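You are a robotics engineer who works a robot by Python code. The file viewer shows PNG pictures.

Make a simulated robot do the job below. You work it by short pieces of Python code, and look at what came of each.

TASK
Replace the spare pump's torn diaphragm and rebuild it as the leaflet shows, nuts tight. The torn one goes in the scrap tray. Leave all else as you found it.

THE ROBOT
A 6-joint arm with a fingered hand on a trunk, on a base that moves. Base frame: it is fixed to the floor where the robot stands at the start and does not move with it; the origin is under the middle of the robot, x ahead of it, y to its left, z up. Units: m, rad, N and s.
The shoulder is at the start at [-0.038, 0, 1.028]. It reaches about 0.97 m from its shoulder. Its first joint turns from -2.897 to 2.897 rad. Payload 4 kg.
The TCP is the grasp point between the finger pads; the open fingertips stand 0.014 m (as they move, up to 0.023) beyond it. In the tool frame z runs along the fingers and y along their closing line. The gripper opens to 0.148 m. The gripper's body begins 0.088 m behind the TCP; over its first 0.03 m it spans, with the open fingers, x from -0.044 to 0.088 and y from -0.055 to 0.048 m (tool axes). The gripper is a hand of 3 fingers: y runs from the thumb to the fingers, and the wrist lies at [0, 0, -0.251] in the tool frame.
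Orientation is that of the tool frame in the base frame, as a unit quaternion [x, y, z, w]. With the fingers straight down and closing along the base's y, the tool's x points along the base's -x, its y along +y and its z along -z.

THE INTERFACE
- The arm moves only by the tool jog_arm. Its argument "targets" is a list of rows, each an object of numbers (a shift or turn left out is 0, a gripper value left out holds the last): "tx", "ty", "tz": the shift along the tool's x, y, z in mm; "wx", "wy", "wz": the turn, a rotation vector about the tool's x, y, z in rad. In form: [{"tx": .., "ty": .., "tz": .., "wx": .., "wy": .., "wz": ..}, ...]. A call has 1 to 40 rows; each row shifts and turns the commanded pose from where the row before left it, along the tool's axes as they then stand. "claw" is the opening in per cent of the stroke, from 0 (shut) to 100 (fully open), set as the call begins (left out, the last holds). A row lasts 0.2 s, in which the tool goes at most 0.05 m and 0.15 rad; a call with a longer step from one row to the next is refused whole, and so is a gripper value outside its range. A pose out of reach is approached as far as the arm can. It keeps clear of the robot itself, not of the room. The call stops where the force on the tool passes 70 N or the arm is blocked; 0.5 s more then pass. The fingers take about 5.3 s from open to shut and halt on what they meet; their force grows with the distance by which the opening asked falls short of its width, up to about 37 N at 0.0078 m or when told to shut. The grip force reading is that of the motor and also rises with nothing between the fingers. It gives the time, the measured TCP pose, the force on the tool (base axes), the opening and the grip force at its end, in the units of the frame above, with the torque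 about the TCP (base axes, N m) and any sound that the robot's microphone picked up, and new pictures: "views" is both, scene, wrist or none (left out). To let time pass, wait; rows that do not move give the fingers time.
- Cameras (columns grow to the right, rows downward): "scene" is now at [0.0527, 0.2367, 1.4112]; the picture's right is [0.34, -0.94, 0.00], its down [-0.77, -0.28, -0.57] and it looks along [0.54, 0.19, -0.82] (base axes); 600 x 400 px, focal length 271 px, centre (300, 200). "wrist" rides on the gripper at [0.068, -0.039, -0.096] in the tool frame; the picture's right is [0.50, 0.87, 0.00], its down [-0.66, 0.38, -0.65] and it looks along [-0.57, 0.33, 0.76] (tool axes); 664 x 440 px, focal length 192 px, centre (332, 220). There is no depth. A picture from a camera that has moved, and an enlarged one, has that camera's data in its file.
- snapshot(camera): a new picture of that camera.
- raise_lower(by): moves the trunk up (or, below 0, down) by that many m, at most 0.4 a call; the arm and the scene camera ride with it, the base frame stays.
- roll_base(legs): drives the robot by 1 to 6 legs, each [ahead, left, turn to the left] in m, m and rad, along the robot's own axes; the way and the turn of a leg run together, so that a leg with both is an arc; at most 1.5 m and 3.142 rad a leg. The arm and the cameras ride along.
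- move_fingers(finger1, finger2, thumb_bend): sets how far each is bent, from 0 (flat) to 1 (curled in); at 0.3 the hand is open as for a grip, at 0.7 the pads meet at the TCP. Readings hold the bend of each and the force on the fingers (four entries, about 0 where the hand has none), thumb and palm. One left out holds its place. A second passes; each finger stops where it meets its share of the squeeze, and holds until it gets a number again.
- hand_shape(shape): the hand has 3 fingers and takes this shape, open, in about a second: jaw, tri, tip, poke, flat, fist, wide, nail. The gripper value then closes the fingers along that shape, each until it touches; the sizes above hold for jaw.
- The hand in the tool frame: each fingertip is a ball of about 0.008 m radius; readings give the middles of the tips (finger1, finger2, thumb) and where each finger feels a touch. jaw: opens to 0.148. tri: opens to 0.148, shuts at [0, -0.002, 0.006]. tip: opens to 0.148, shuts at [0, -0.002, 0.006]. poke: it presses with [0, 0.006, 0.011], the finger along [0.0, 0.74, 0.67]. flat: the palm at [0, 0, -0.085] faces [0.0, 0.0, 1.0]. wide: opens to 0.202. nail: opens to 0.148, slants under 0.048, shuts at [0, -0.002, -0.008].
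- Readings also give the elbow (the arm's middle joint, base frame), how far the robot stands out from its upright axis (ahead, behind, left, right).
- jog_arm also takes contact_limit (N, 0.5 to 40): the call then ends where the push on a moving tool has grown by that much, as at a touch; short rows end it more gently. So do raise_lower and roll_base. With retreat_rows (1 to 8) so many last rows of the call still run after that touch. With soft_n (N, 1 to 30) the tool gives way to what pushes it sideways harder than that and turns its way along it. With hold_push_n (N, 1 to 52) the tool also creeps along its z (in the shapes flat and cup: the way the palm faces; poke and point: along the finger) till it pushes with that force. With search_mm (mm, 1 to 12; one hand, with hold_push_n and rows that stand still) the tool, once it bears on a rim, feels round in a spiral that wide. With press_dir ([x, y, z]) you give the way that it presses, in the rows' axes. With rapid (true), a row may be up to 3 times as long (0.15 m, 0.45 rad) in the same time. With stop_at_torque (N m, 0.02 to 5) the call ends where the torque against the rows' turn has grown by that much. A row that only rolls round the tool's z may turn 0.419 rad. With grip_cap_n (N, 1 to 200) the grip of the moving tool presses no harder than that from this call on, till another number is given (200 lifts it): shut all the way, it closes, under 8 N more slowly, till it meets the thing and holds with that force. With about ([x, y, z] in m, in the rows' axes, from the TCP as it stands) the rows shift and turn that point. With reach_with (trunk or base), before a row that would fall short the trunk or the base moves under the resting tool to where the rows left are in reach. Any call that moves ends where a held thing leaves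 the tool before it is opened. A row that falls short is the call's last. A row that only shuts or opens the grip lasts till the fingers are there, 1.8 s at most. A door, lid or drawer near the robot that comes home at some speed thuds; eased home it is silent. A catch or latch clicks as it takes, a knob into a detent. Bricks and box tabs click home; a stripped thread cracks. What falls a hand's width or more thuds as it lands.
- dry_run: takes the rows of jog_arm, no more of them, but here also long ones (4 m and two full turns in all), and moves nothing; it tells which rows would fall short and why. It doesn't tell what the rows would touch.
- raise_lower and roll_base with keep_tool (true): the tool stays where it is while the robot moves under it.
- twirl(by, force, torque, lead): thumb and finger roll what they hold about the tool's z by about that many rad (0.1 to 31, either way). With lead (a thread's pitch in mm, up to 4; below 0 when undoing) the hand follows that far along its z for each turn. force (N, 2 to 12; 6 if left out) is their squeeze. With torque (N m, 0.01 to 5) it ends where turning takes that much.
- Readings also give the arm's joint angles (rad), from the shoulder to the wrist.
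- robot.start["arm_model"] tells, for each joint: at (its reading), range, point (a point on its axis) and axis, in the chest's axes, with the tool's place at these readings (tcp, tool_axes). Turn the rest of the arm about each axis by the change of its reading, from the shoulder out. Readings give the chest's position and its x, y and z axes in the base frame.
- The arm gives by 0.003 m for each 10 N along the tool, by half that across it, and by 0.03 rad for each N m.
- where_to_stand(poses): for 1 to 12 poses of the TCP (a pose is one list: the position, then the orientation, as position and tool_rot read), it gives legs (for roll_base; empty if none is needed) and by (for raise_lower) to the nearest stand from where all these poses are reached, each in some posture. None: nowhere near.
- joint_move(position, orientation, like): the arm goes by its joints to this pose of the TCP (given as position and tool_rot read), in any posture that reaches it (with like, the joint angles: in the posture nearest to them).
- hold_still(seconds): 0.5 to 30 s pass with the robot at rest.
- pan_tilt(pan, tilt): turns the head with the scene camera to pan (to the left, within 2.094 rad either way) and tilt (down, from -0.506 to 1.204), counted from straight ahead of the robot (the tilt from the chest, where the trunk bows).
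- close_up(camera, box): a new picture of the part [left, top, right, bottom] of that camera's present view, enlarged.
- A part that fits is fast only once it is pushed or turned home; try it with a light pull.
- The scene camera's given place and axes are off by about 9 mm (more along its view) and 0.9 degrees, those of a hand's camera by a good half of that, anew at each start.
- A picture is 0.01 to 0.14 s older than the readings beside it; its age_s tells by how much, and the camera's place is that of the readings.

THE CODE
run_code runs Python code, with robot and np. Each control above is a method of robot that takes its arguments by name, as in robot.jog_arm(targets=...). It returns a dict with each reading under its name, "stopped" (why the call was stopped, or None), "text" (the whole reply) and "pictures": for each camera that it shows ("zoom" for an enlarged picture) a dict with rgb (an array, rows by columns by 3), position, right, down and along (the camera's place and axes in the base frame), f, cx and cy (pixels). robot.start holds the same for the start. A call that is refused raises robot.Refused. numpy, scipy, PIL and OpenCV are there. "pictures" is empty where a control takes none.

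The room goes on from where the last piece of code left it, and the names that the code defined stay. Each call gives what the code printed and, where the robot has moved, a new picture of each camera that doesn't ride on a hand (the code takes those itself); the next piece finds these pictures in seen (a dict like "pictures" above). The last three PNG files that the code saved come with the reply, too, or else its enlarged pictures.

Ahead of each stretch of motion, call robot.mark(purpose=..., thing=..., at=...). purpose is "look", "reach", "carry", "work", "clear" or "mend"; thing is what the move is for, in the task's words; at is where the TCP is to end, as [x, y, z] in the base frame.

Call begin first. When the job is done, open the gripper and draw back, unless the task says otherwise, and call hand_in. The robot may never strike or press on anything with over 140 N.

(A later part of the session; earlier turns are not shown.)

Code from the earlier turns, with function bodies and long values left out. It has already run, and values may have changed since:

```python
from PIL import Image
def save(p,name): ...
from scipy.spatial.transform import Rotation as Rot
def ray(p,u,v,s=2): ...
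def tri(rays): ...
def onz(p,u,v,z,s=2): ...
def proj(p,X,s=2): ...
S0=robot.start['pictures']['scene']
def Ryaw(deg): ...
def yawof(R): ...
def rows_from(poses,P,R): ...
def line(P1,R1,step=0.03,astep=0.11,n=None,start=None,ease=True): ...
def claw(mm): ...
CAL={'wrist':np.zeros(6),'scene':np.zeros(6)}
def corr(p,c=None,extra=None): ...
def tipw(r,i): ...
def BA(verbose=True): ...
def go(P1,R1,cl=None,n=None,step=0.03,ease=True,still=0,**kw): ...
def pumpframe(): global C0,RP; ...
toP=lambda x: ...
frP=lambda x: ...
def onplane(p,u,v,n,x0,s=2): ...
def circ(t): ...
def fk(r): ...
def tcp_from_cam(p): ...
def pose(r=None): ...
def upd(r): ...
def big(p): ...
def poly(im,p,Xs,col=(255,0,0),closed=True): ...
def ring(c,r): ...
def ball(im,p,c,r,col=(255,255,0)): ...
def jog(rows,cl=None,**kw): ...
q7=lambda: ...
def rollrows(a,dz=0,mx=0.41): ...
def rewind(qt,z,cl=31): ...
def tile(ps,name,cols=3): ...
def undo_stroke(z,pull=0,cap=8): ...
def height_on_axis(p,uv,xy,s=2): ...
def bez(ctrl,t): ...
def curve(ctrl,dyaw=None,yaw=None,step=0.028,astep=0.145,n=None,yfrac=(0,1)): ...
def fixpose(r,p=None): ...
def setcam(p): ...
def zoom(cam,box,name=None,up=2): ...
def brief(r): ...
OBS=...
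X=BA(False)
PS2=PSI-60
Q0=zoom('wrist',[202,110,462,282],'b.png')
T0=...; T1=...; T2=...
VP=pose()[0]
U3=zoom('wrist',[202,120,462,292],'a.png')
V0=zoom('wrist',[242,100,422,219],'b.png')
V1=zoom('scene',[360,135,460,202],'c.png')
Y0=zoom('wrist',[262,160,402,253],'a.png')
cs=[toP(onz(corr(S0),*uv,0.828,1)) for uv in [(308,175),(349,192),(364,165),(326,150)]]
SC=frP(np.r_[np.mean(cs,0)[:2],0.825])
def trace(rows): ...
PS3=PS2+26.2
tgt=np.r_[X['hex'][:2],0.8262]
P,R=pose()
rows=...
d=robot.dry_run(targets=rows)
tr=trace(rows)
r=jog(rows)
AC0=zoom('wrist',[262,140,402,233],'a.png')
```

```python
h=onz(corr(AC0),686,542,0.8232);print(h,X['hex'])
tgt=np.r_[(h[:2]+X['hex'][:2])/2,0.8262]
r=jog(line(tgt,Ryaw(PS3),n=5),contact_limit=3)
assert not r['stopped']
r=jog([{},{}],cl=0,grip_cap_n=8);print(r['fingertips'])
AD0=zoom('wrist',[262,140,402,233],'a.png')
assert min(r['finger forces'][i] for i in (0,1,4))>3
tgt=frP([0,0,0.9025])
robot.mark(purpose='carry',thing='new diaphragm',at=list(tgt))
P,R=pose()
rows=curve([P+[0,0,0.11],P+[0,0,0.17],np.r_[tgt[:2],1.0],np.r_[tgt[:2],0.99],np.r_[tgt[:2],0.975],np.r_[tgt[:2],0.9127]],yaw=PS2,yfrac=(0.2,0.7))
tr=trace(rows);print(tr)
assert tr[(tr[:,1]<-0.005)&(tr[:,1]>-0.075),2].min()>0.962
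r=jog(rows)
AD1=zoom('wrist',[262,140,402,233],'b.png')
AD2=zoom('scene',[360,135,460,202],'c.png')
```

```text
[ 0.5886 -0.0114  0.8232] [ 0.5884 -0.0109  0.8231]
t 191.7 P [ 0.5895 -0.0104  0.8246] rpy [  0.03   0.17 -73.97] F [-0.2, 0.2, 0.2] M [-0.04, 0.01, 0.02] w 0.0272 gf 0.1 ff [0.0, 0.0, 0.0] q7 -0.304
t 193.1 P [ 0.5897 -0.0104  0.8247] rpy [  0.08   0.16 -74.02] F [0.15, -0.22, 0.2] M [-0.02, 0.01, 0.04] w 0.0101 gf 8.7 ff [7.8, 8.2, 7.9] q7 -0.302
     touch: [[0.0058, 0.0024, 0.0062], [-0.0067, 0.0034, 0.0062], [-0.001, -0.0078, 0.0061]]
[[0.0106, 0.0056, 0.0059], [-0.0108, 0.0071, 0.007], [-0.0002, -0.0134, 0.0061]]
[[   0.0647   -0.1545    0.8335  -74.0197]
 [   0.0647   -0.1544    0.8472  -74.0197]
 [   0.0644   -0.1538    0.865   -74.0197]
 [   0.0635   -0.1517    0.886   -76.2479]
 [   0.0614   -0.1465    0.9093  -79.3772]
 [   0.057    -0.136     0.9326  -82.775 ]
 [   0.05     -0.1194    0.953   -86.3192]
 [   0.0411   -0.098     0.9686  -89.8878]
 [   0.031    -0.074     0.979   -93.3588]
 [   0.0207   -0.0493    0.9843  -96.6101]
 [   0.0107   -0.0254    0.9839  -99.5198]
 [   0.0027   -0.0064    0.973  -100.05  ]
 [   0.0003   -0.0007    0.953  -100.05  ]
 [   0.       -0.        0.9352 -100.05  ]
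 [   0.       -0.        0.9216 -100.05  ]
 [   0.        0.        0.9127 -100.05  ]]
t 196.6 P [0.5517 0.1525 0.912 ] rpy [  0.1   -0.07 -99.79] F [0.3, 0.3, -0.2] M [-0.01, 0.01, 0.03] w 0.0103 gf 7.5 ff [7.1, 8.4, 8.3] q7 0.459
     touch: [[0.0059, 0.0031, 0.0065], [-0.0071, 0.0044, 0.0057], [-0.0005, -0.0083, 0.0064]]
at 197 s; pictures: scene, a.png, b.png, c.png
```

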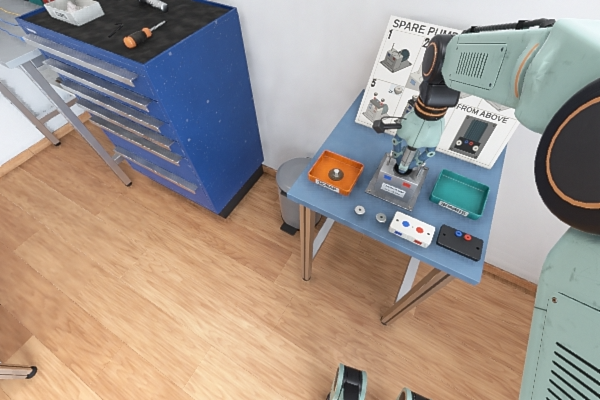

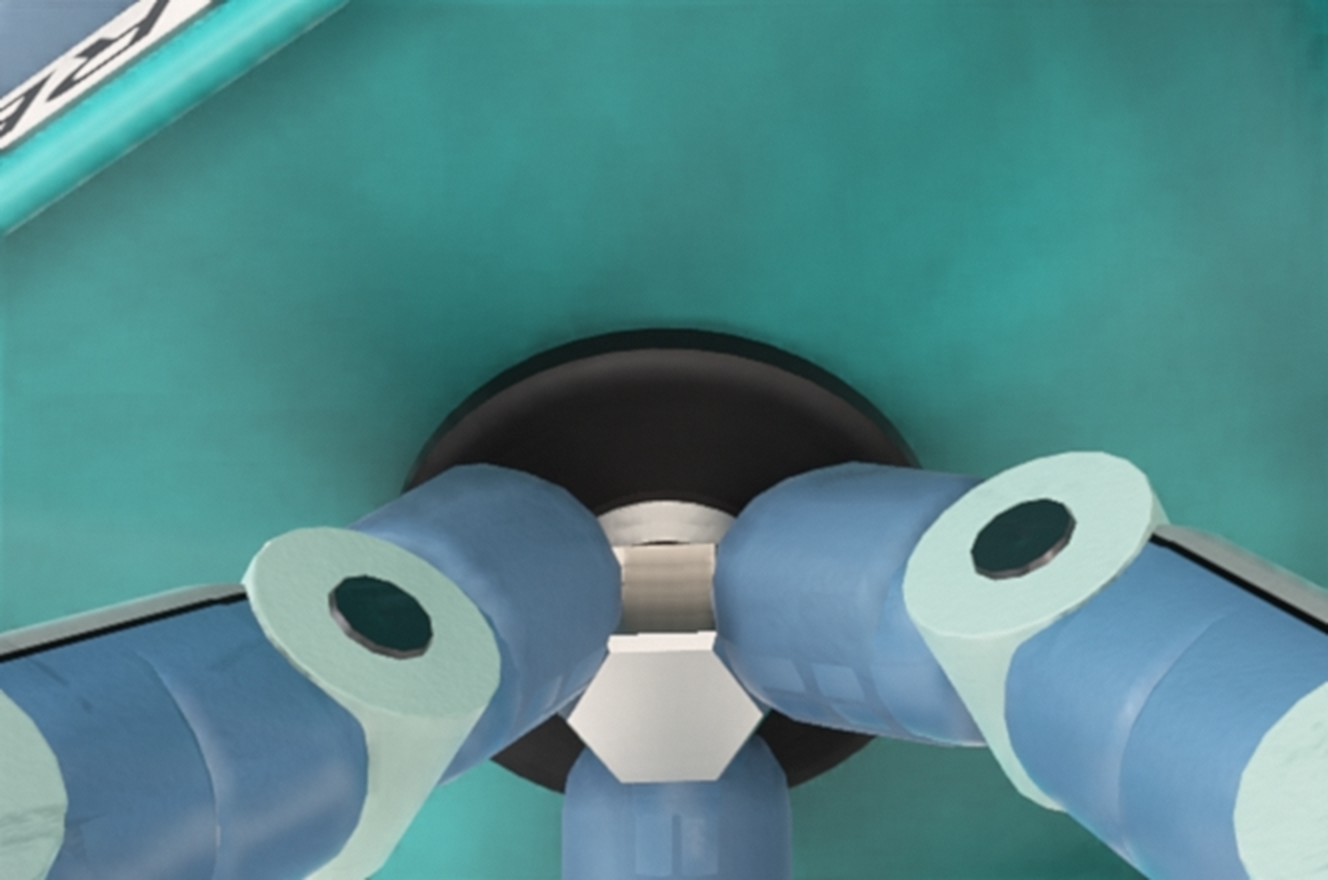

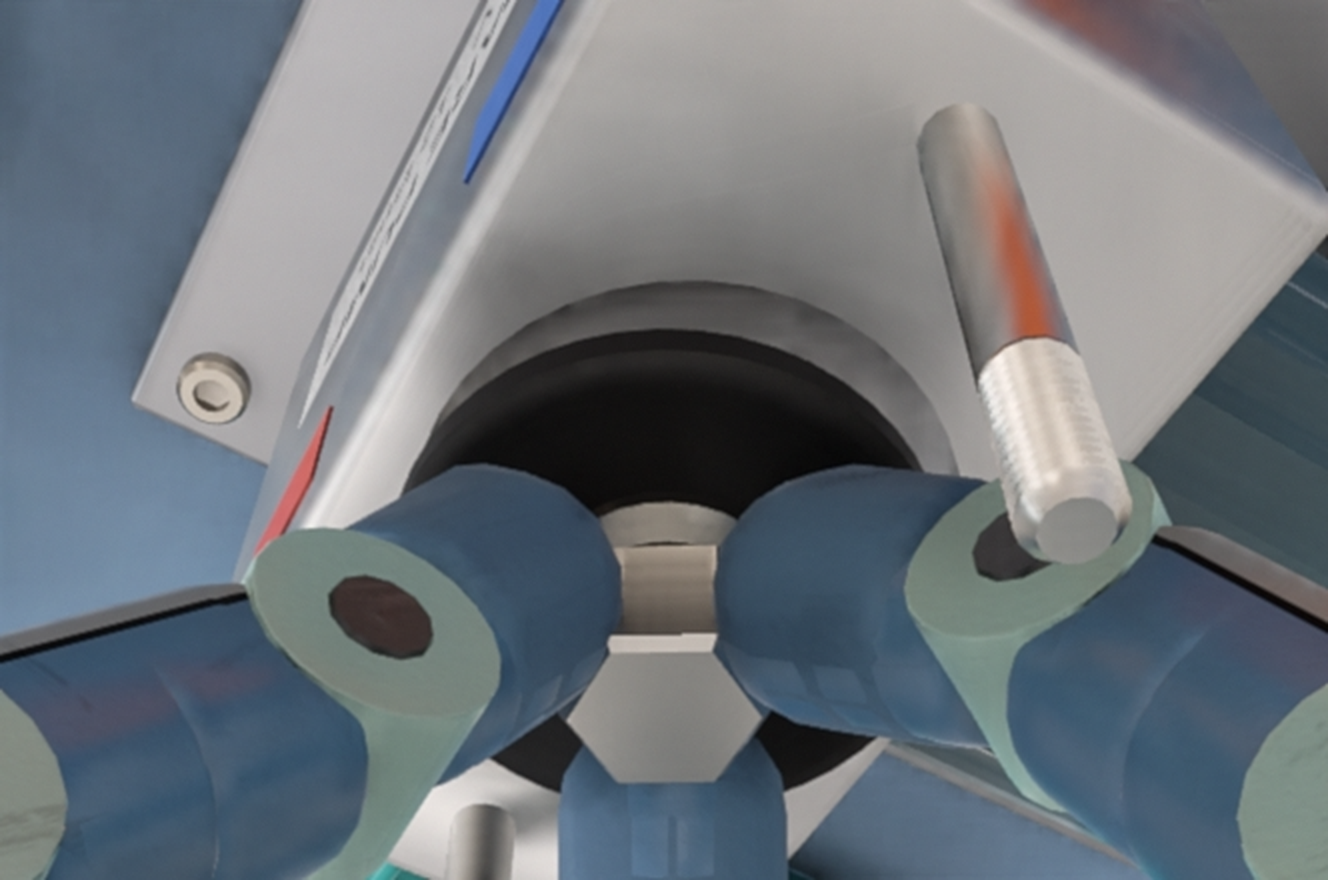

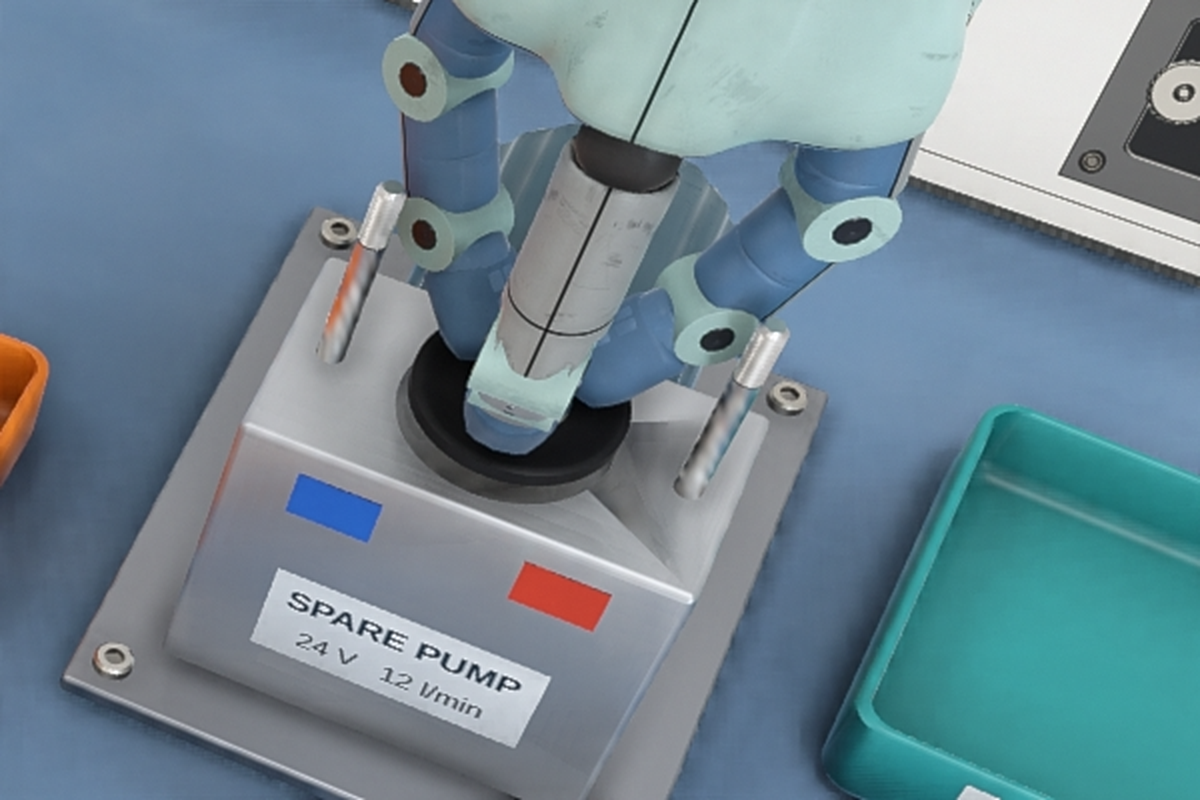

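```python
c=corr(AD1);P,R=pose()
sL=onz(c,1077,531,0.9351);print('stud err',sL-X['studL'])
print('screw err',onz(c,212,394,X['scrFR'][2])-X['scrFR'])
for dz in (0.001,0.0015,0.002,0.0025): print(dz,toP(onz(c,667,717,P[2]-dz)))
rim=np.array([onz(c,*uv,0.886) for uv in [(690,281),(600,293),(520,330),(455,395),(780,294),(860,335),(920,395),(955,460)]]);cc,rr=circ(rim);print('rim',toP(np.r_[cc,0]),rr)
for z in (0.8905,0.8915,0.8925):
    rim2=np.array([onz(c,*uv,z) for uv in [(665,330),(580,340),(500,376),(440,430),(750,341),(830,376),(890,428)]]);c2,r2=circ(rim2);print('disc',z,toP(np.r_[c2,0]),r2)
c0=corr(AD0);print('hex at pick',toP(onz(c0,667,716,0.8231))-toP(pose(AD0['r'])[0]))
c1=corr(Y0);print('Y0 stud err',onz(c1,1076,457,0.9351)-X['studL'],'hex',toP(onz(c1,670,520,0.8997)))
im=big(AD1);poly(im,AD1,ring(np.r_[cc,0.886],rr));poly(im,AD1,ring(np.r_[c2,0.8925],r2),(0,255,0));Image.fromarray(im).save('a.png')
```

```text
stud err [ 0.0001 -0.0009  0.    ]
screw err [ 0.     -0.0009  0.    ]
0.001 [-0.0017 -0.0009  0.911 ]
0.0015 [-0.0015 -0.0013  0.9105]
0.002 [-0.0013 -0.0016  0.91  ]
0.0025 [-0.0011 -0.002   0.9095]
rim [ 0.     -0.0007  0.    ] 0.022445674900428893
disc 0.8905 [-0.0009 -0.0026  0.    ] 0.02196446324404918
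disc 0.8915 [-0.0013 -0.002   0.    ] 0.02178418742981691
disc 0.8925 [-0.0016 -0.0014  0.    ] 0.02160391161560642
hex at pick [-0.0002 -0.0006 -0.0016]
Y0 stud err [ 0.0001 -0.0004  0.    ] hex [ 0.     -0.0002  0.8997]
at 197 s; pictures: a.png
```

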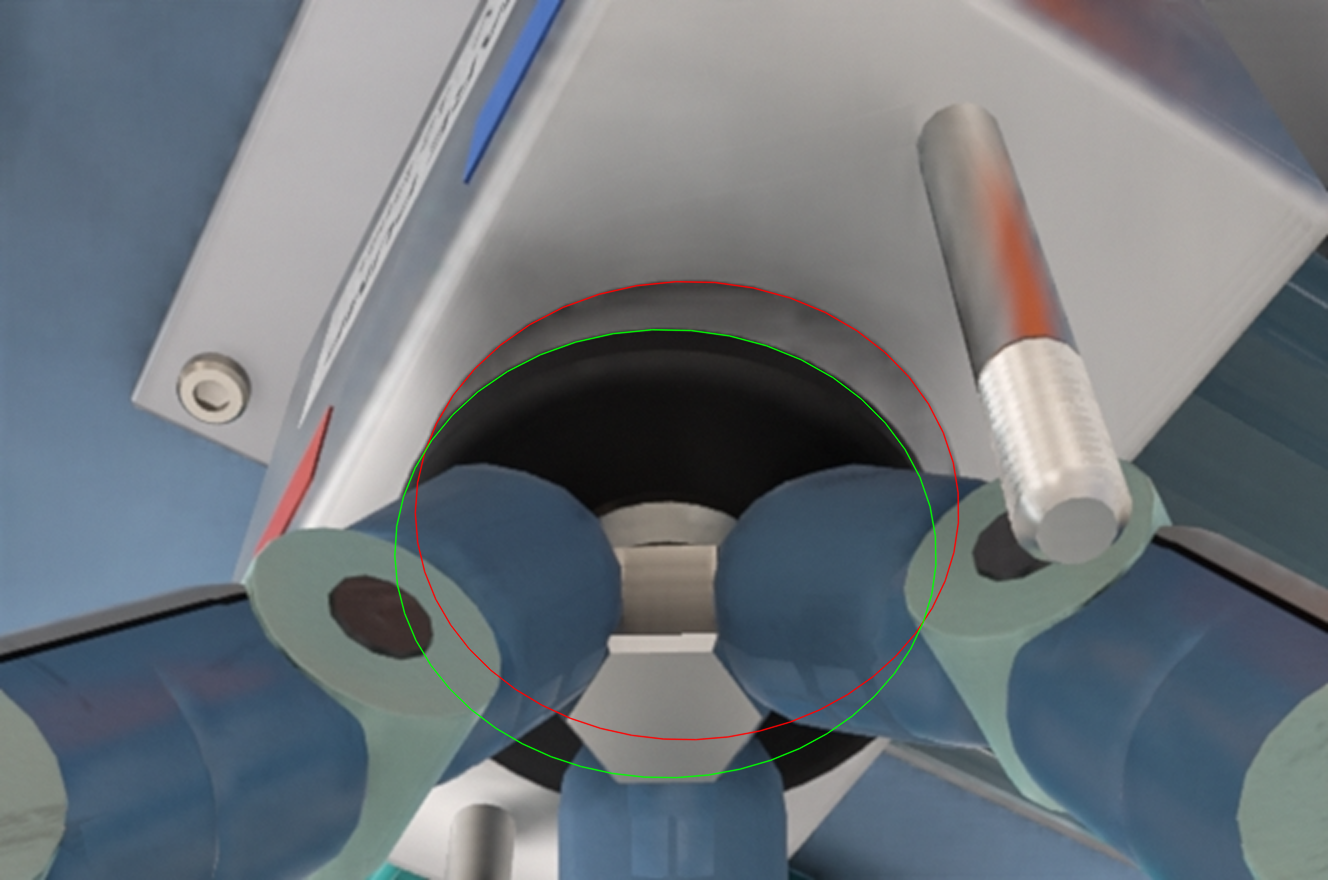

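```python
def shift(dP,n=2,dyaw=0,frame='pump'):
    P,R=pose();d=RP@np.array(dP,float) if frame=='pump' else np.array(dP,float)
    return line(P+d/1000,Rot.from_euler('z',dyaw,degrees=True).as_matrix()@R,n=n,ease=False)
r=jog(shift([1.5,0.7,-4.0],2)+[dict(tz=0.8)]*12,contact_limit=2.0)
AE1=zoom('wrist',[262,160,402,253],'a.png')
AE2=zoom('scene',[360,135,460,202],'b.png')
```

```text
t 199.8 P [0.5533 0.1535 0.9011] rpy [  0.12   0.   -99.79] F [-0.2, -0.9, 0.8] M [0.01, 0.03, -0.01] w 0.0101 gf 8.4 ff [7.5, 7.6, 8.3] q7 0.459
     touch: [[0.0058, 0.0028, 0.0071], [-0.0076, 0.0039, 0.0066], [-0.0004, -0.0086, 0.0064]] | stopped in row 14: the force on the tool changed by as much as was asked; the commanded pose now lies on the row's line, as far along as the tool got
at 200 s; pictures: scene, a.png, b.png
```

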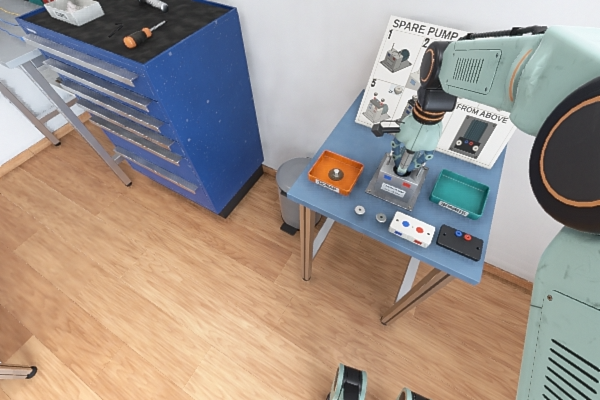

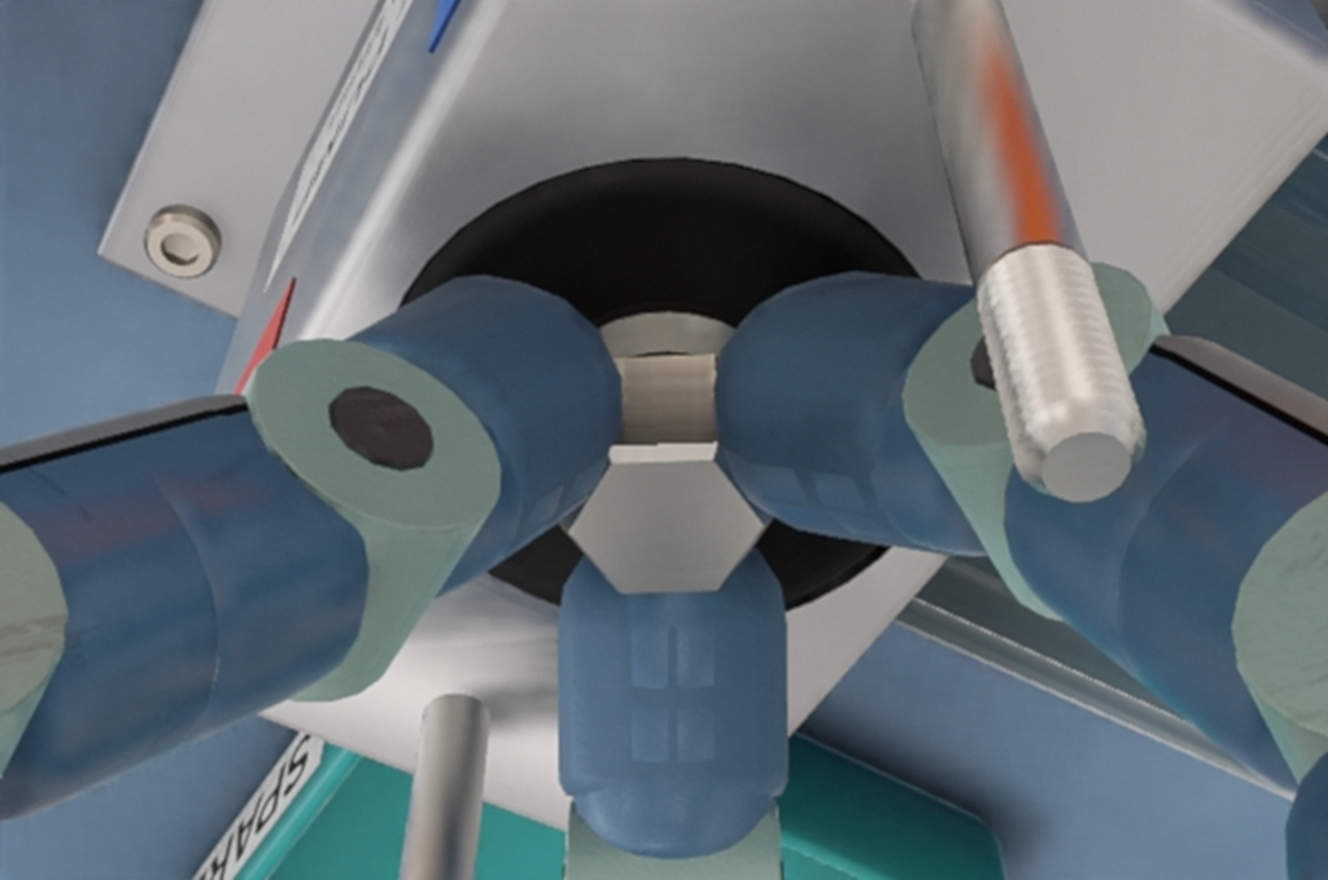

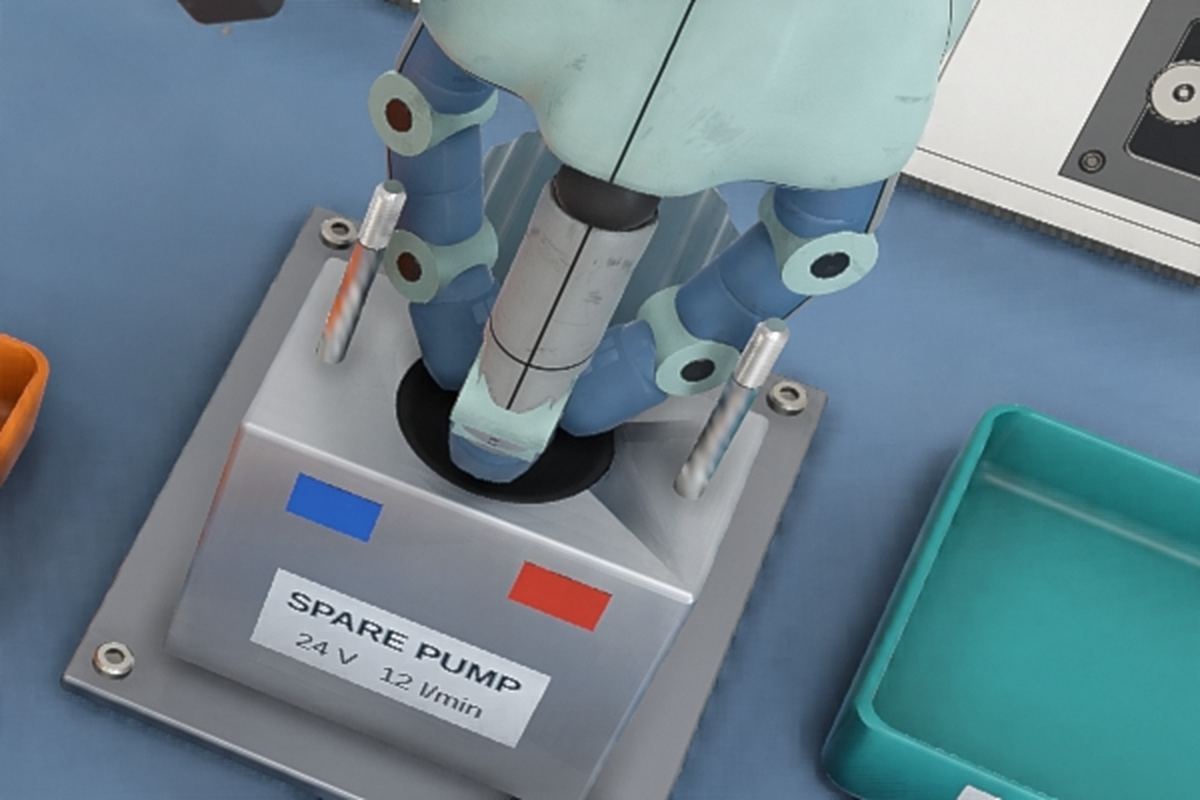

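```python
P,R=pose()
robot.mark(purpose='clear',thing='new diaphragm',at=list(P+[0,0,0.065]))
r=jog([{}],cl=28)
AF0=zoom('wrist',[262,160,402,253],'a.png')
r=jog(line(P+[0,0,0.066],Ryaw(PS2),n=6),cl=70)
robot.mark(purpose='reach',thing='valve plate',at=list(VP))
r=upd(robot.hand_shape(shape='jaw'));brief(r)
AF1=zoom('wrist',[242,100,422,219],'b.png')
AF2=zoom('scene',[370,195,495,278],'c.png')
print(toP(height_on_axis(AF0,(667,527),C0)))
for z in (0.822,0.823,0.824):
    a,b,m=[toP(onz(corr(U3),*uv,z)) for uv in [(731,233),(453,653),(568,479)]];print(z,a,b,m,np.linalg.norm(a-b),np.degrees(np.arctan2(*(a-b)[[1,0]]))-90)
print(toP(VP))
for z in (0.907,0.908,0.909):
    a,b,m=[toP(onz(corr(Q0),*uv,z)) for uv in [(661,254),(565,415),(610,341)]];print(z,a,b,m,np.linalg.norm(a-b))
```

```text
t 200.8 P [0.5533 0.1535 0.9012] rpy [  0.12  -0.   -99.79] F [0.19, -0.38, 0.53] M [0.0, 0.0, 0.01] w 0.0281 gf 0.0 ff [0.2, 0.2, 0.3] q7 0.459
t 202.5 P [0.5532 0.1537 0.9666] rpy [  0.17   0.04 -99.79] F [-0.8, 0.7, 0.7] M [0.02, 0.02, 0.0] w 0.0694 gf 0.1 ff [0.1, 0.1, 0.0] q7 0.456
t 203.4 P [0.5531 0.1536 0.9668] rpy [  0.17   0.03 -99.79] F [-0.3, -0.6, -0.1] M [-0.02, -0.01, 0.0] w 0.1432 gf 0.1 ff [0.0, 0.1, 0.0] q7 0.456
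[-0.0001 -0.      0.8995]
0.822 [-0.0999 -0.0399  0.822 ] [-0.1006 -0.1171  0.822 ] [-0.1003 -0.0785  0.822 ] 0.07722723014537293 -0.4649683725757967
0.823 [-0.1002 -0.0395  0.823 ] [-0.1008 -0.116   0.823 ] [-0.1005 -0.0778  0.823 ] 0.07644356544349304 -0.46496837257582513
0.824 [-0.1005 -0.0392  0.824 ] [-0.1011 -0.1148  0.824 ] [-0.1008 -0.077   0.824 ] 0.07565990074161318 -0.46496837257582513
[-0.0864 -0.0763  0.8198]
0.907 [-0.0003  0.0165  0.907 ] [-0.0003 -0.018   0.907 ] [-0.0002 -0.001   0.907 ] 0.03443559174649425
0.908 [-0.0005  0.0168  0.908 ] [-0.0005 -0.0174  0.908 ] [-0.0004 -0.0005  0.908 ] 0.03420414264414846
0.909 [-0.0008  0.0172  0.909 ] [-0.0007 -0.0167  0.909 ] [-0.0006 -0.      0.909 ] 0.033972693541802684
at 203 s; pictures: scene, a.png, b.png, c.png
```

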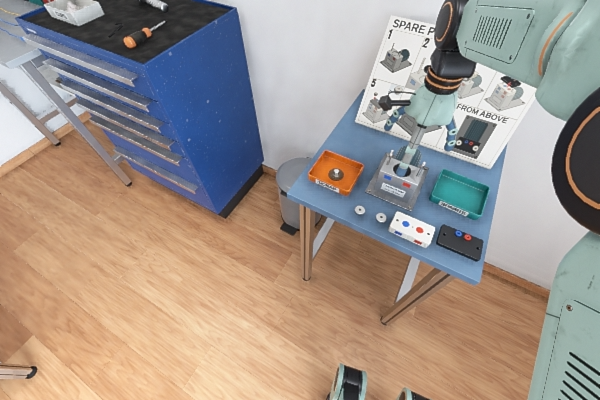

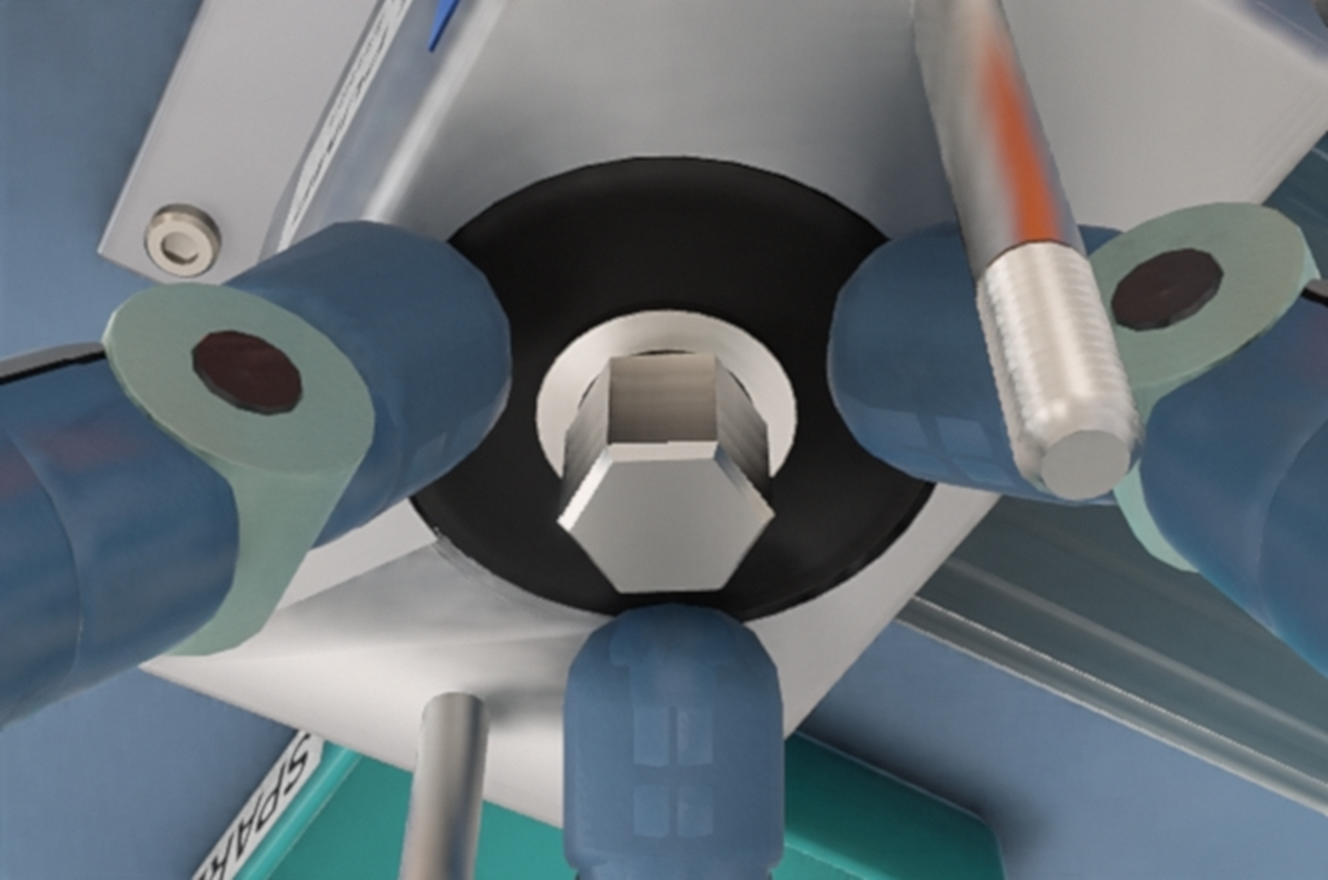

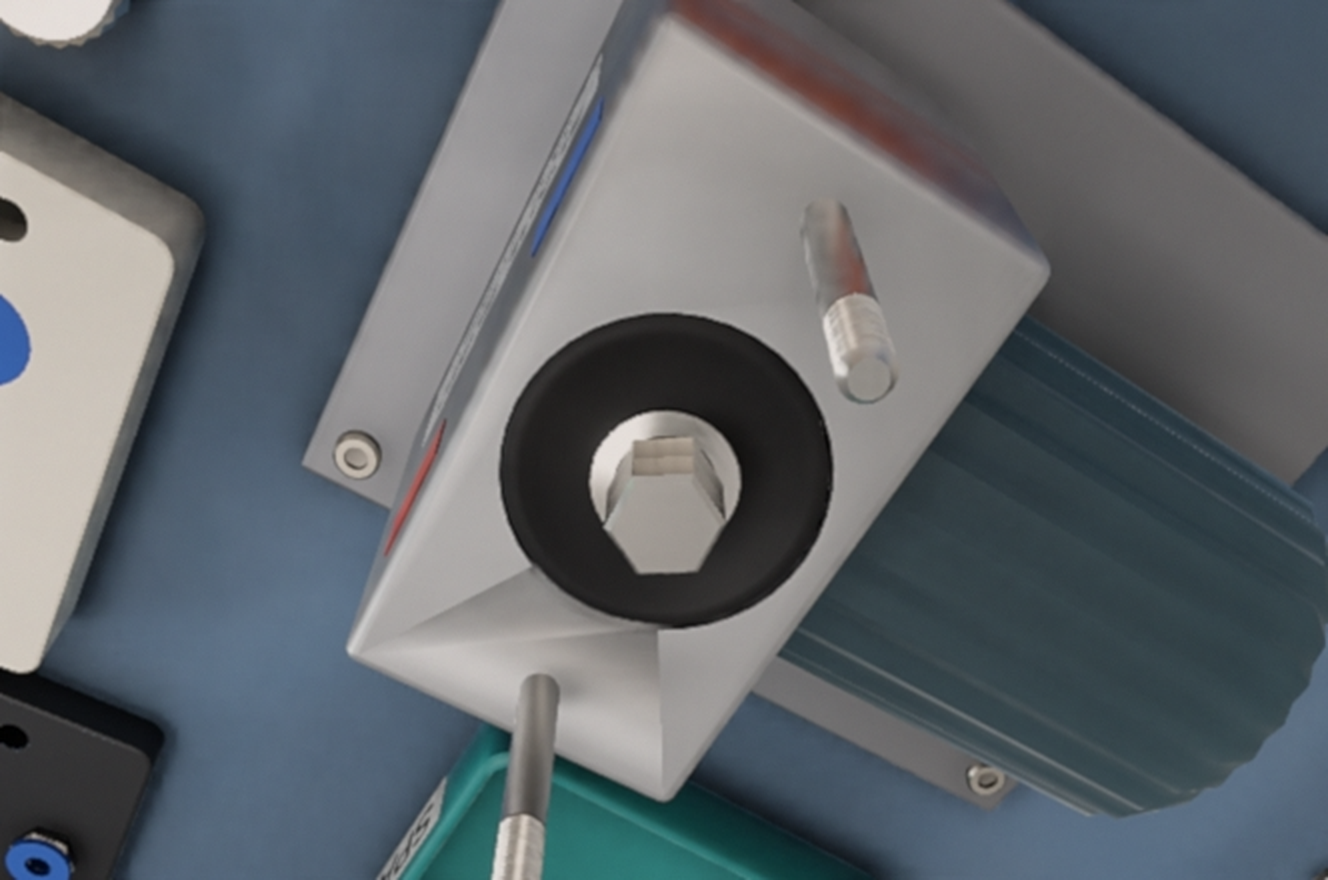

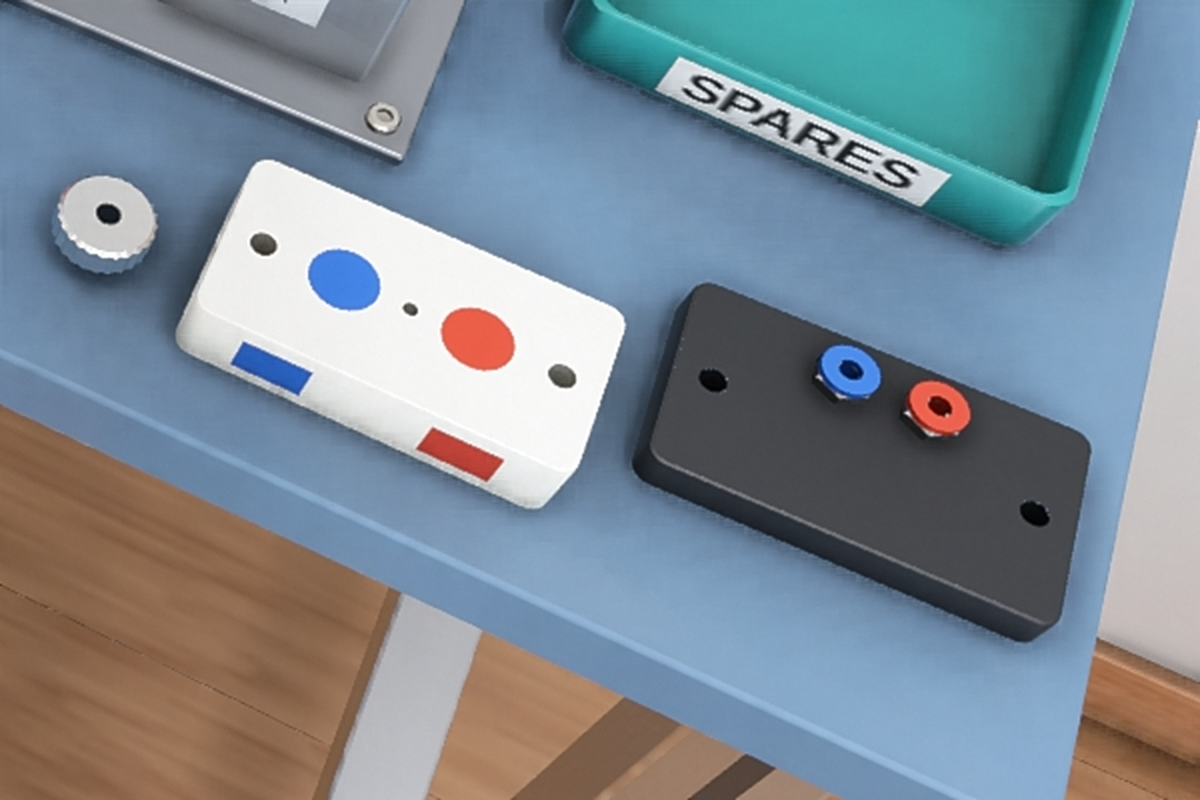

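```python
tgt=frP([-0.1006+0.012,-0.0774,0.8203])
P,R=pose()
rows=curve([P+RP@[-0.06,-0.05,0.0],np.r_[tgt[:2],0.975],np.r_[tgt[:2],0.955],np.r_[tgt[:2],0.91],np.r_[tgt[:2],0.845]],yaw=PS2-0.45,n=14)
print(trace(rows))
r=jog(rows,cl=87)
r=jog(line(tgt,Ryaw(PS2-0.45),n=5),contact_limit=3)
assert not r['stopped']
r=jog([{},{}],cl=0,grip_cap_n=8);print(r['fingertips'])
AG0=zoom('wrist',[202,120,462,292],'a.png')
assert min(r['finger forces'][i] for i in (0,1,4))>2
tgt=frP([0.0125,0,0.905])
robot.mark(purpose='carry',thing='valve plate',at=list(tgt))
P,R=pose()
rows=curve([P+[0,0,0.09],P+[0,0,0.14],P+[0,0,0.17],np.r_[tgt[:2],0.99],np.r_[tgt[:2],0.962]],yaw=PS2)
tr=trace(rows);print(tr)
assert tr[tr[:,0]>-0.045,2].min()>0.96
r=jog(rows)
AG1=zoom('wrist',[202,120,462,292],'b.png')
AG2=zoom('scene',[350,120,460,193],'c.png')
```

```text
[[  -0.0053   -0.0039    0.9668  -99.8341]
 [  -0.0138   -0.0111    0.9669  -99.8804]
 [  -0.0248   -0.0204    0.9672  -99.9298]
 [  -0.0378   -0.0317    0.9675  -99.9816]
 [  -0.0523   -0.0444    0.9673 -100.0353]
 [  -0.0675   -0.0579    0.9647 -100.0902]
 [  -0.0808   -0.07      0.954  -100.1458]
 [  -0.0865   -0.0754    0.9345 -100.2014]
 [  -0.0881   -0.0769    0.914  -100.2563]
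 [  -0.0885   -0.0773    0.8948 -100.31  ]
 [  -0.0886   -0.0774    0.8776 -100.3618]
 [  -0.0886   -0.0774    0.8631 -100.4112]
 [  -0.0886   -0.0774    0.852  -100.4575]
 [  -0.0886   -0.0774    0.845  -100.5   ]]
t 206.7 P [0.4507 0.0922 0.8466] rpy [  -0.14   -0.19 -100.82] F [0.6, -0.3, 0.0] M [-0.01, 0.03, 0.02] w 0.0872 gf 0.1 ff [0.1, 0.1, 0.0] q7 0.419
t 208.3 P [0.4533 0.0924 0.8194] rpy [  -0.21   -0.25 -100.33] F [-0.7, 0.7, 0.5] M [-0.01, -0.06, 0.01] w 0.0872 gf 0.1 ff [0.1, 0.0, 0.0] q7 0.412
t 210.4 P [0.4535 0.0918 0.8193] rpy [  -0.23   -0.22 -100.37] F [0.04, -0.12, -0.15] M [0.0, -0.01, -0.01] w 0.0642 gf 8.0 ff [4.1, 5.2, 9.2] q7 0.41
     touch: [[0.0277, 0.0119, 0.0046], [-0.0277, 0.0116, 0.0051], [0.0002, -0.0397, 0.0059]]
[[0.0279, 0.0184, 0.0058], [-0.028, 0.018, 0.0051], [0.0001, -0.0447, 0.0062]]
[[  -0.0872   -0.0777    0.8284 -100.3501]
 [  -0.0872   -0.0777    0.843  -100.3273]
 [  -0.0872   -0.0776    0.862  -100.303 ]
 [  -0.0869   -0.0774    0.8846 -100.2775]
 [  -0.0856   -0.0764    0.9096 -100.2511]
 [  -0.0815   -0.0732    0.9356 -100.2241]
 [  -0.0707   -0.0648    0.9587 -100.197 ]
 [  -0.0532   -0.0511    0.9728 -100.17  ]
 [  -0.0339   -0.0362    0.9784 -100.1436]
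 [  -0.0162   -0.0223    0.9788 -100.118 ]
 [  -0.0013   -0.0108    0.9757 -100.0936]
 [   0.0091   -0.0027    0.9696 -100.0708]
 [   0.0125   -0.        0.962  -100.05  ]]
t 213.4 P [0.5646 0.1519 0.9628] rpy [   0.28    0.07 -100.37] F [0.4, 0.4, -1.5] M [-0.01, -0.03, -0.01] w 0.0646 gf 7.7 ff [4.7, 6.0, 10.8] q7 0.456
     touch: [[0.0284, 0.0116, 0.0049], [-0.0284, 0.0117, 0.0049], [-0.0002, -0.0409, 0.0059]]
at 213 s; pictures: scene, a.png, b.png, c.png
```

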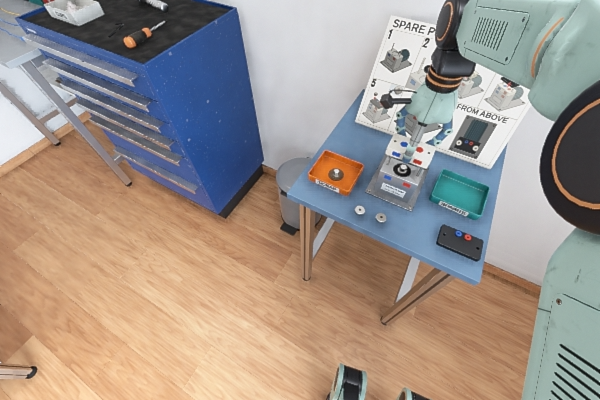

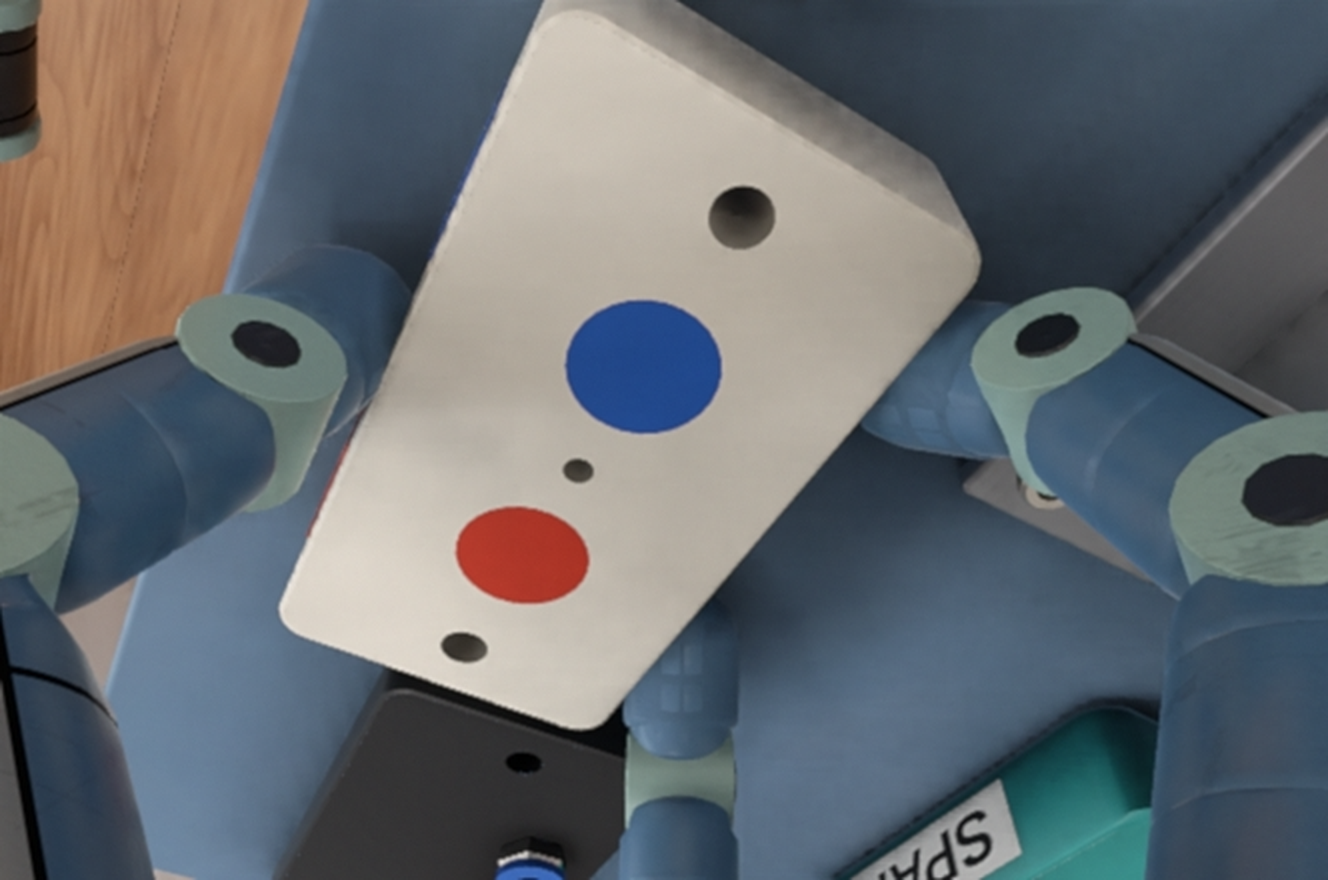

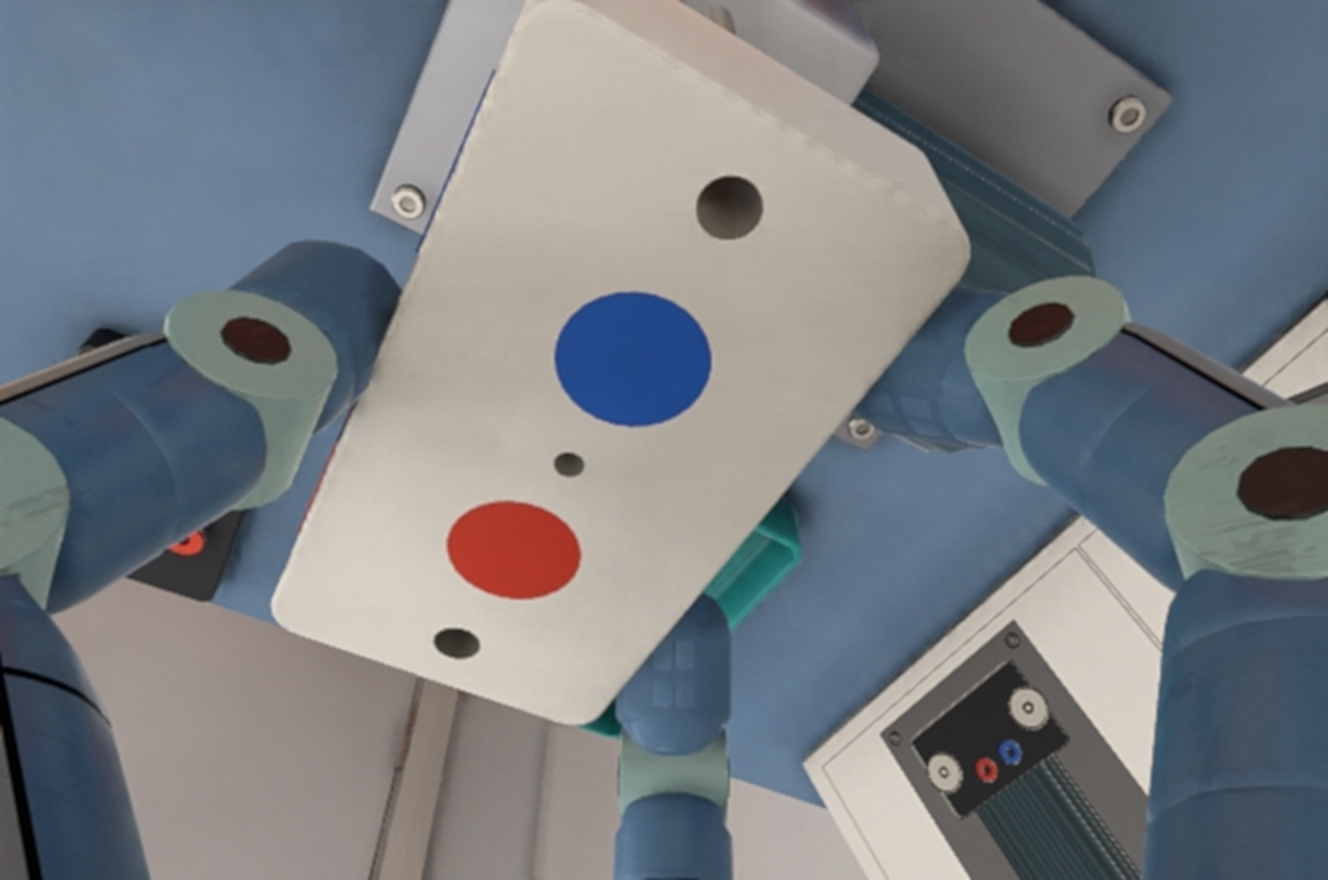

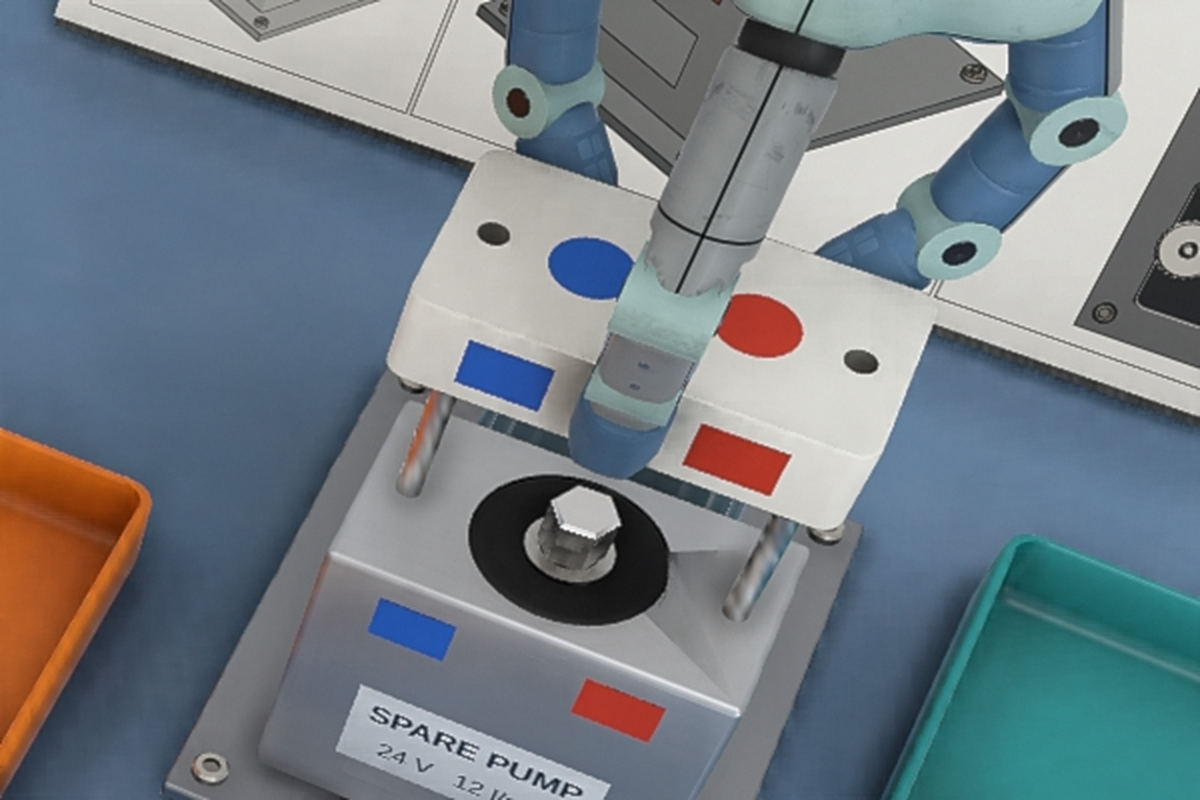

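```python
OBS+=[('scrBL',p,uv,1.5) for p,uv in [(Q0,(1148,183)),(T0,(1233,222)),(T1,(1127,125)),(V1,(338,231)),(AG1,(1128,117))]]
OBS+=[('scrBR',p,uv,1.5) for p,uv in [(Q0,(867,496)),(V0,(995,776)),(T1,(862,435)),(AG1,(861,429)),(V1,(788,396))]]
OBS+=[('scrFR',p,uv,1.5) for p,uv in [(Q0,(408,261)),(T1,(413,206)),(AG1,(408,203)),(V0,(364,458)),(Y0,(190,241)),(AD1,(212,394))]]
OBS+=[('studL',p,uv,1.5) for p,uv in [(Q0,(743,204)),(T0,(770,383)),(V0,(869,377)),(Y0,(1076,457)),(AD1,(1077,531)),(V1,(392,187))]]
OBS+=[('studR',p,uv,1.5) for p,uv in [(Q0,(497,593)),(T0,(441,814)),(V1,(773,326))]]
OBS+=[('pL',AG1,(729.5,207.5),1),('pL',AG2,(493.5,234),1),('pR',AG1,(457,643),1),('pR',AG2,(861,361.5),1),
('oL',T1,(735,237),1),('oL',T2,(507.5,229.5),1),('oR',T1,(457,650),1),('oR',T2,(873,363.5),1)]
import time;t0=time.time()
X=BA(False);print(time.time()-t0,CAL)
for k in ('studL','studR','nutL','nutR','pL','pR','oL','oR','scrBL','scrBR','n1','n2'): print(k,toP(X[k]))
print(np.linalg.norm(X['pL']-X['pR']),np.linalg.norm(X['oL']-X['oR']))
for p,a,b in ((AG1,(729.5,207.5),(457,643)),(T1,(735,237),(457,650))):
    from scipy.optimize import brentq
    z=brentq(lambda z:np.linalg.norm(onz(corr(p),*a,z)-onz(corr(p),*b,z))-0.076,0.9,1.0);print(toP(onz(corr(p),*a,z)),toP(onz(corr(p),*b,z)))
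```

```text
7.46363091468811 {'wrist': array([ 0.    , -0.0006, -0.0064,  0.0062, -0.0062,  0.0016]), 'scene': array([-0.0013,  0.0046,  0.0079, -0.0085, -0.0092,  0.0068])}
studL [-0.      0.0379  0.9353]
studR [-0.0001 -0.038   0.9352]
nutL [-0.0001  0.0379  0.9362]
nutR [-0.     -0.038   0.9362]
pL [-0.0032  0.0397  0.967 ]
pR [-0.0029 -0.0364  0.967 ]
oL [-0.0022  0.0375  0.9684]
oR [-0.003  -0.0386  0.9677]
scrBL [0.1161 0.0562 0.8089]
scrBR [ 0.116  -0.0564  0.8087]
n1 [-0.1074 -0.0019  0.8173]
n2 [-0.1127  0.0529  0.8173]
0.07614643179811689 0.07615547119371481
[-0.0036  0.0401  0.9668] [-0.0033 -0.0359  0.9668]
[-0.0021  0.0376  0.9677] [-0.003  -0.0384  0.9677]
at 213 s; pictures: none, as the robot has not moved
```

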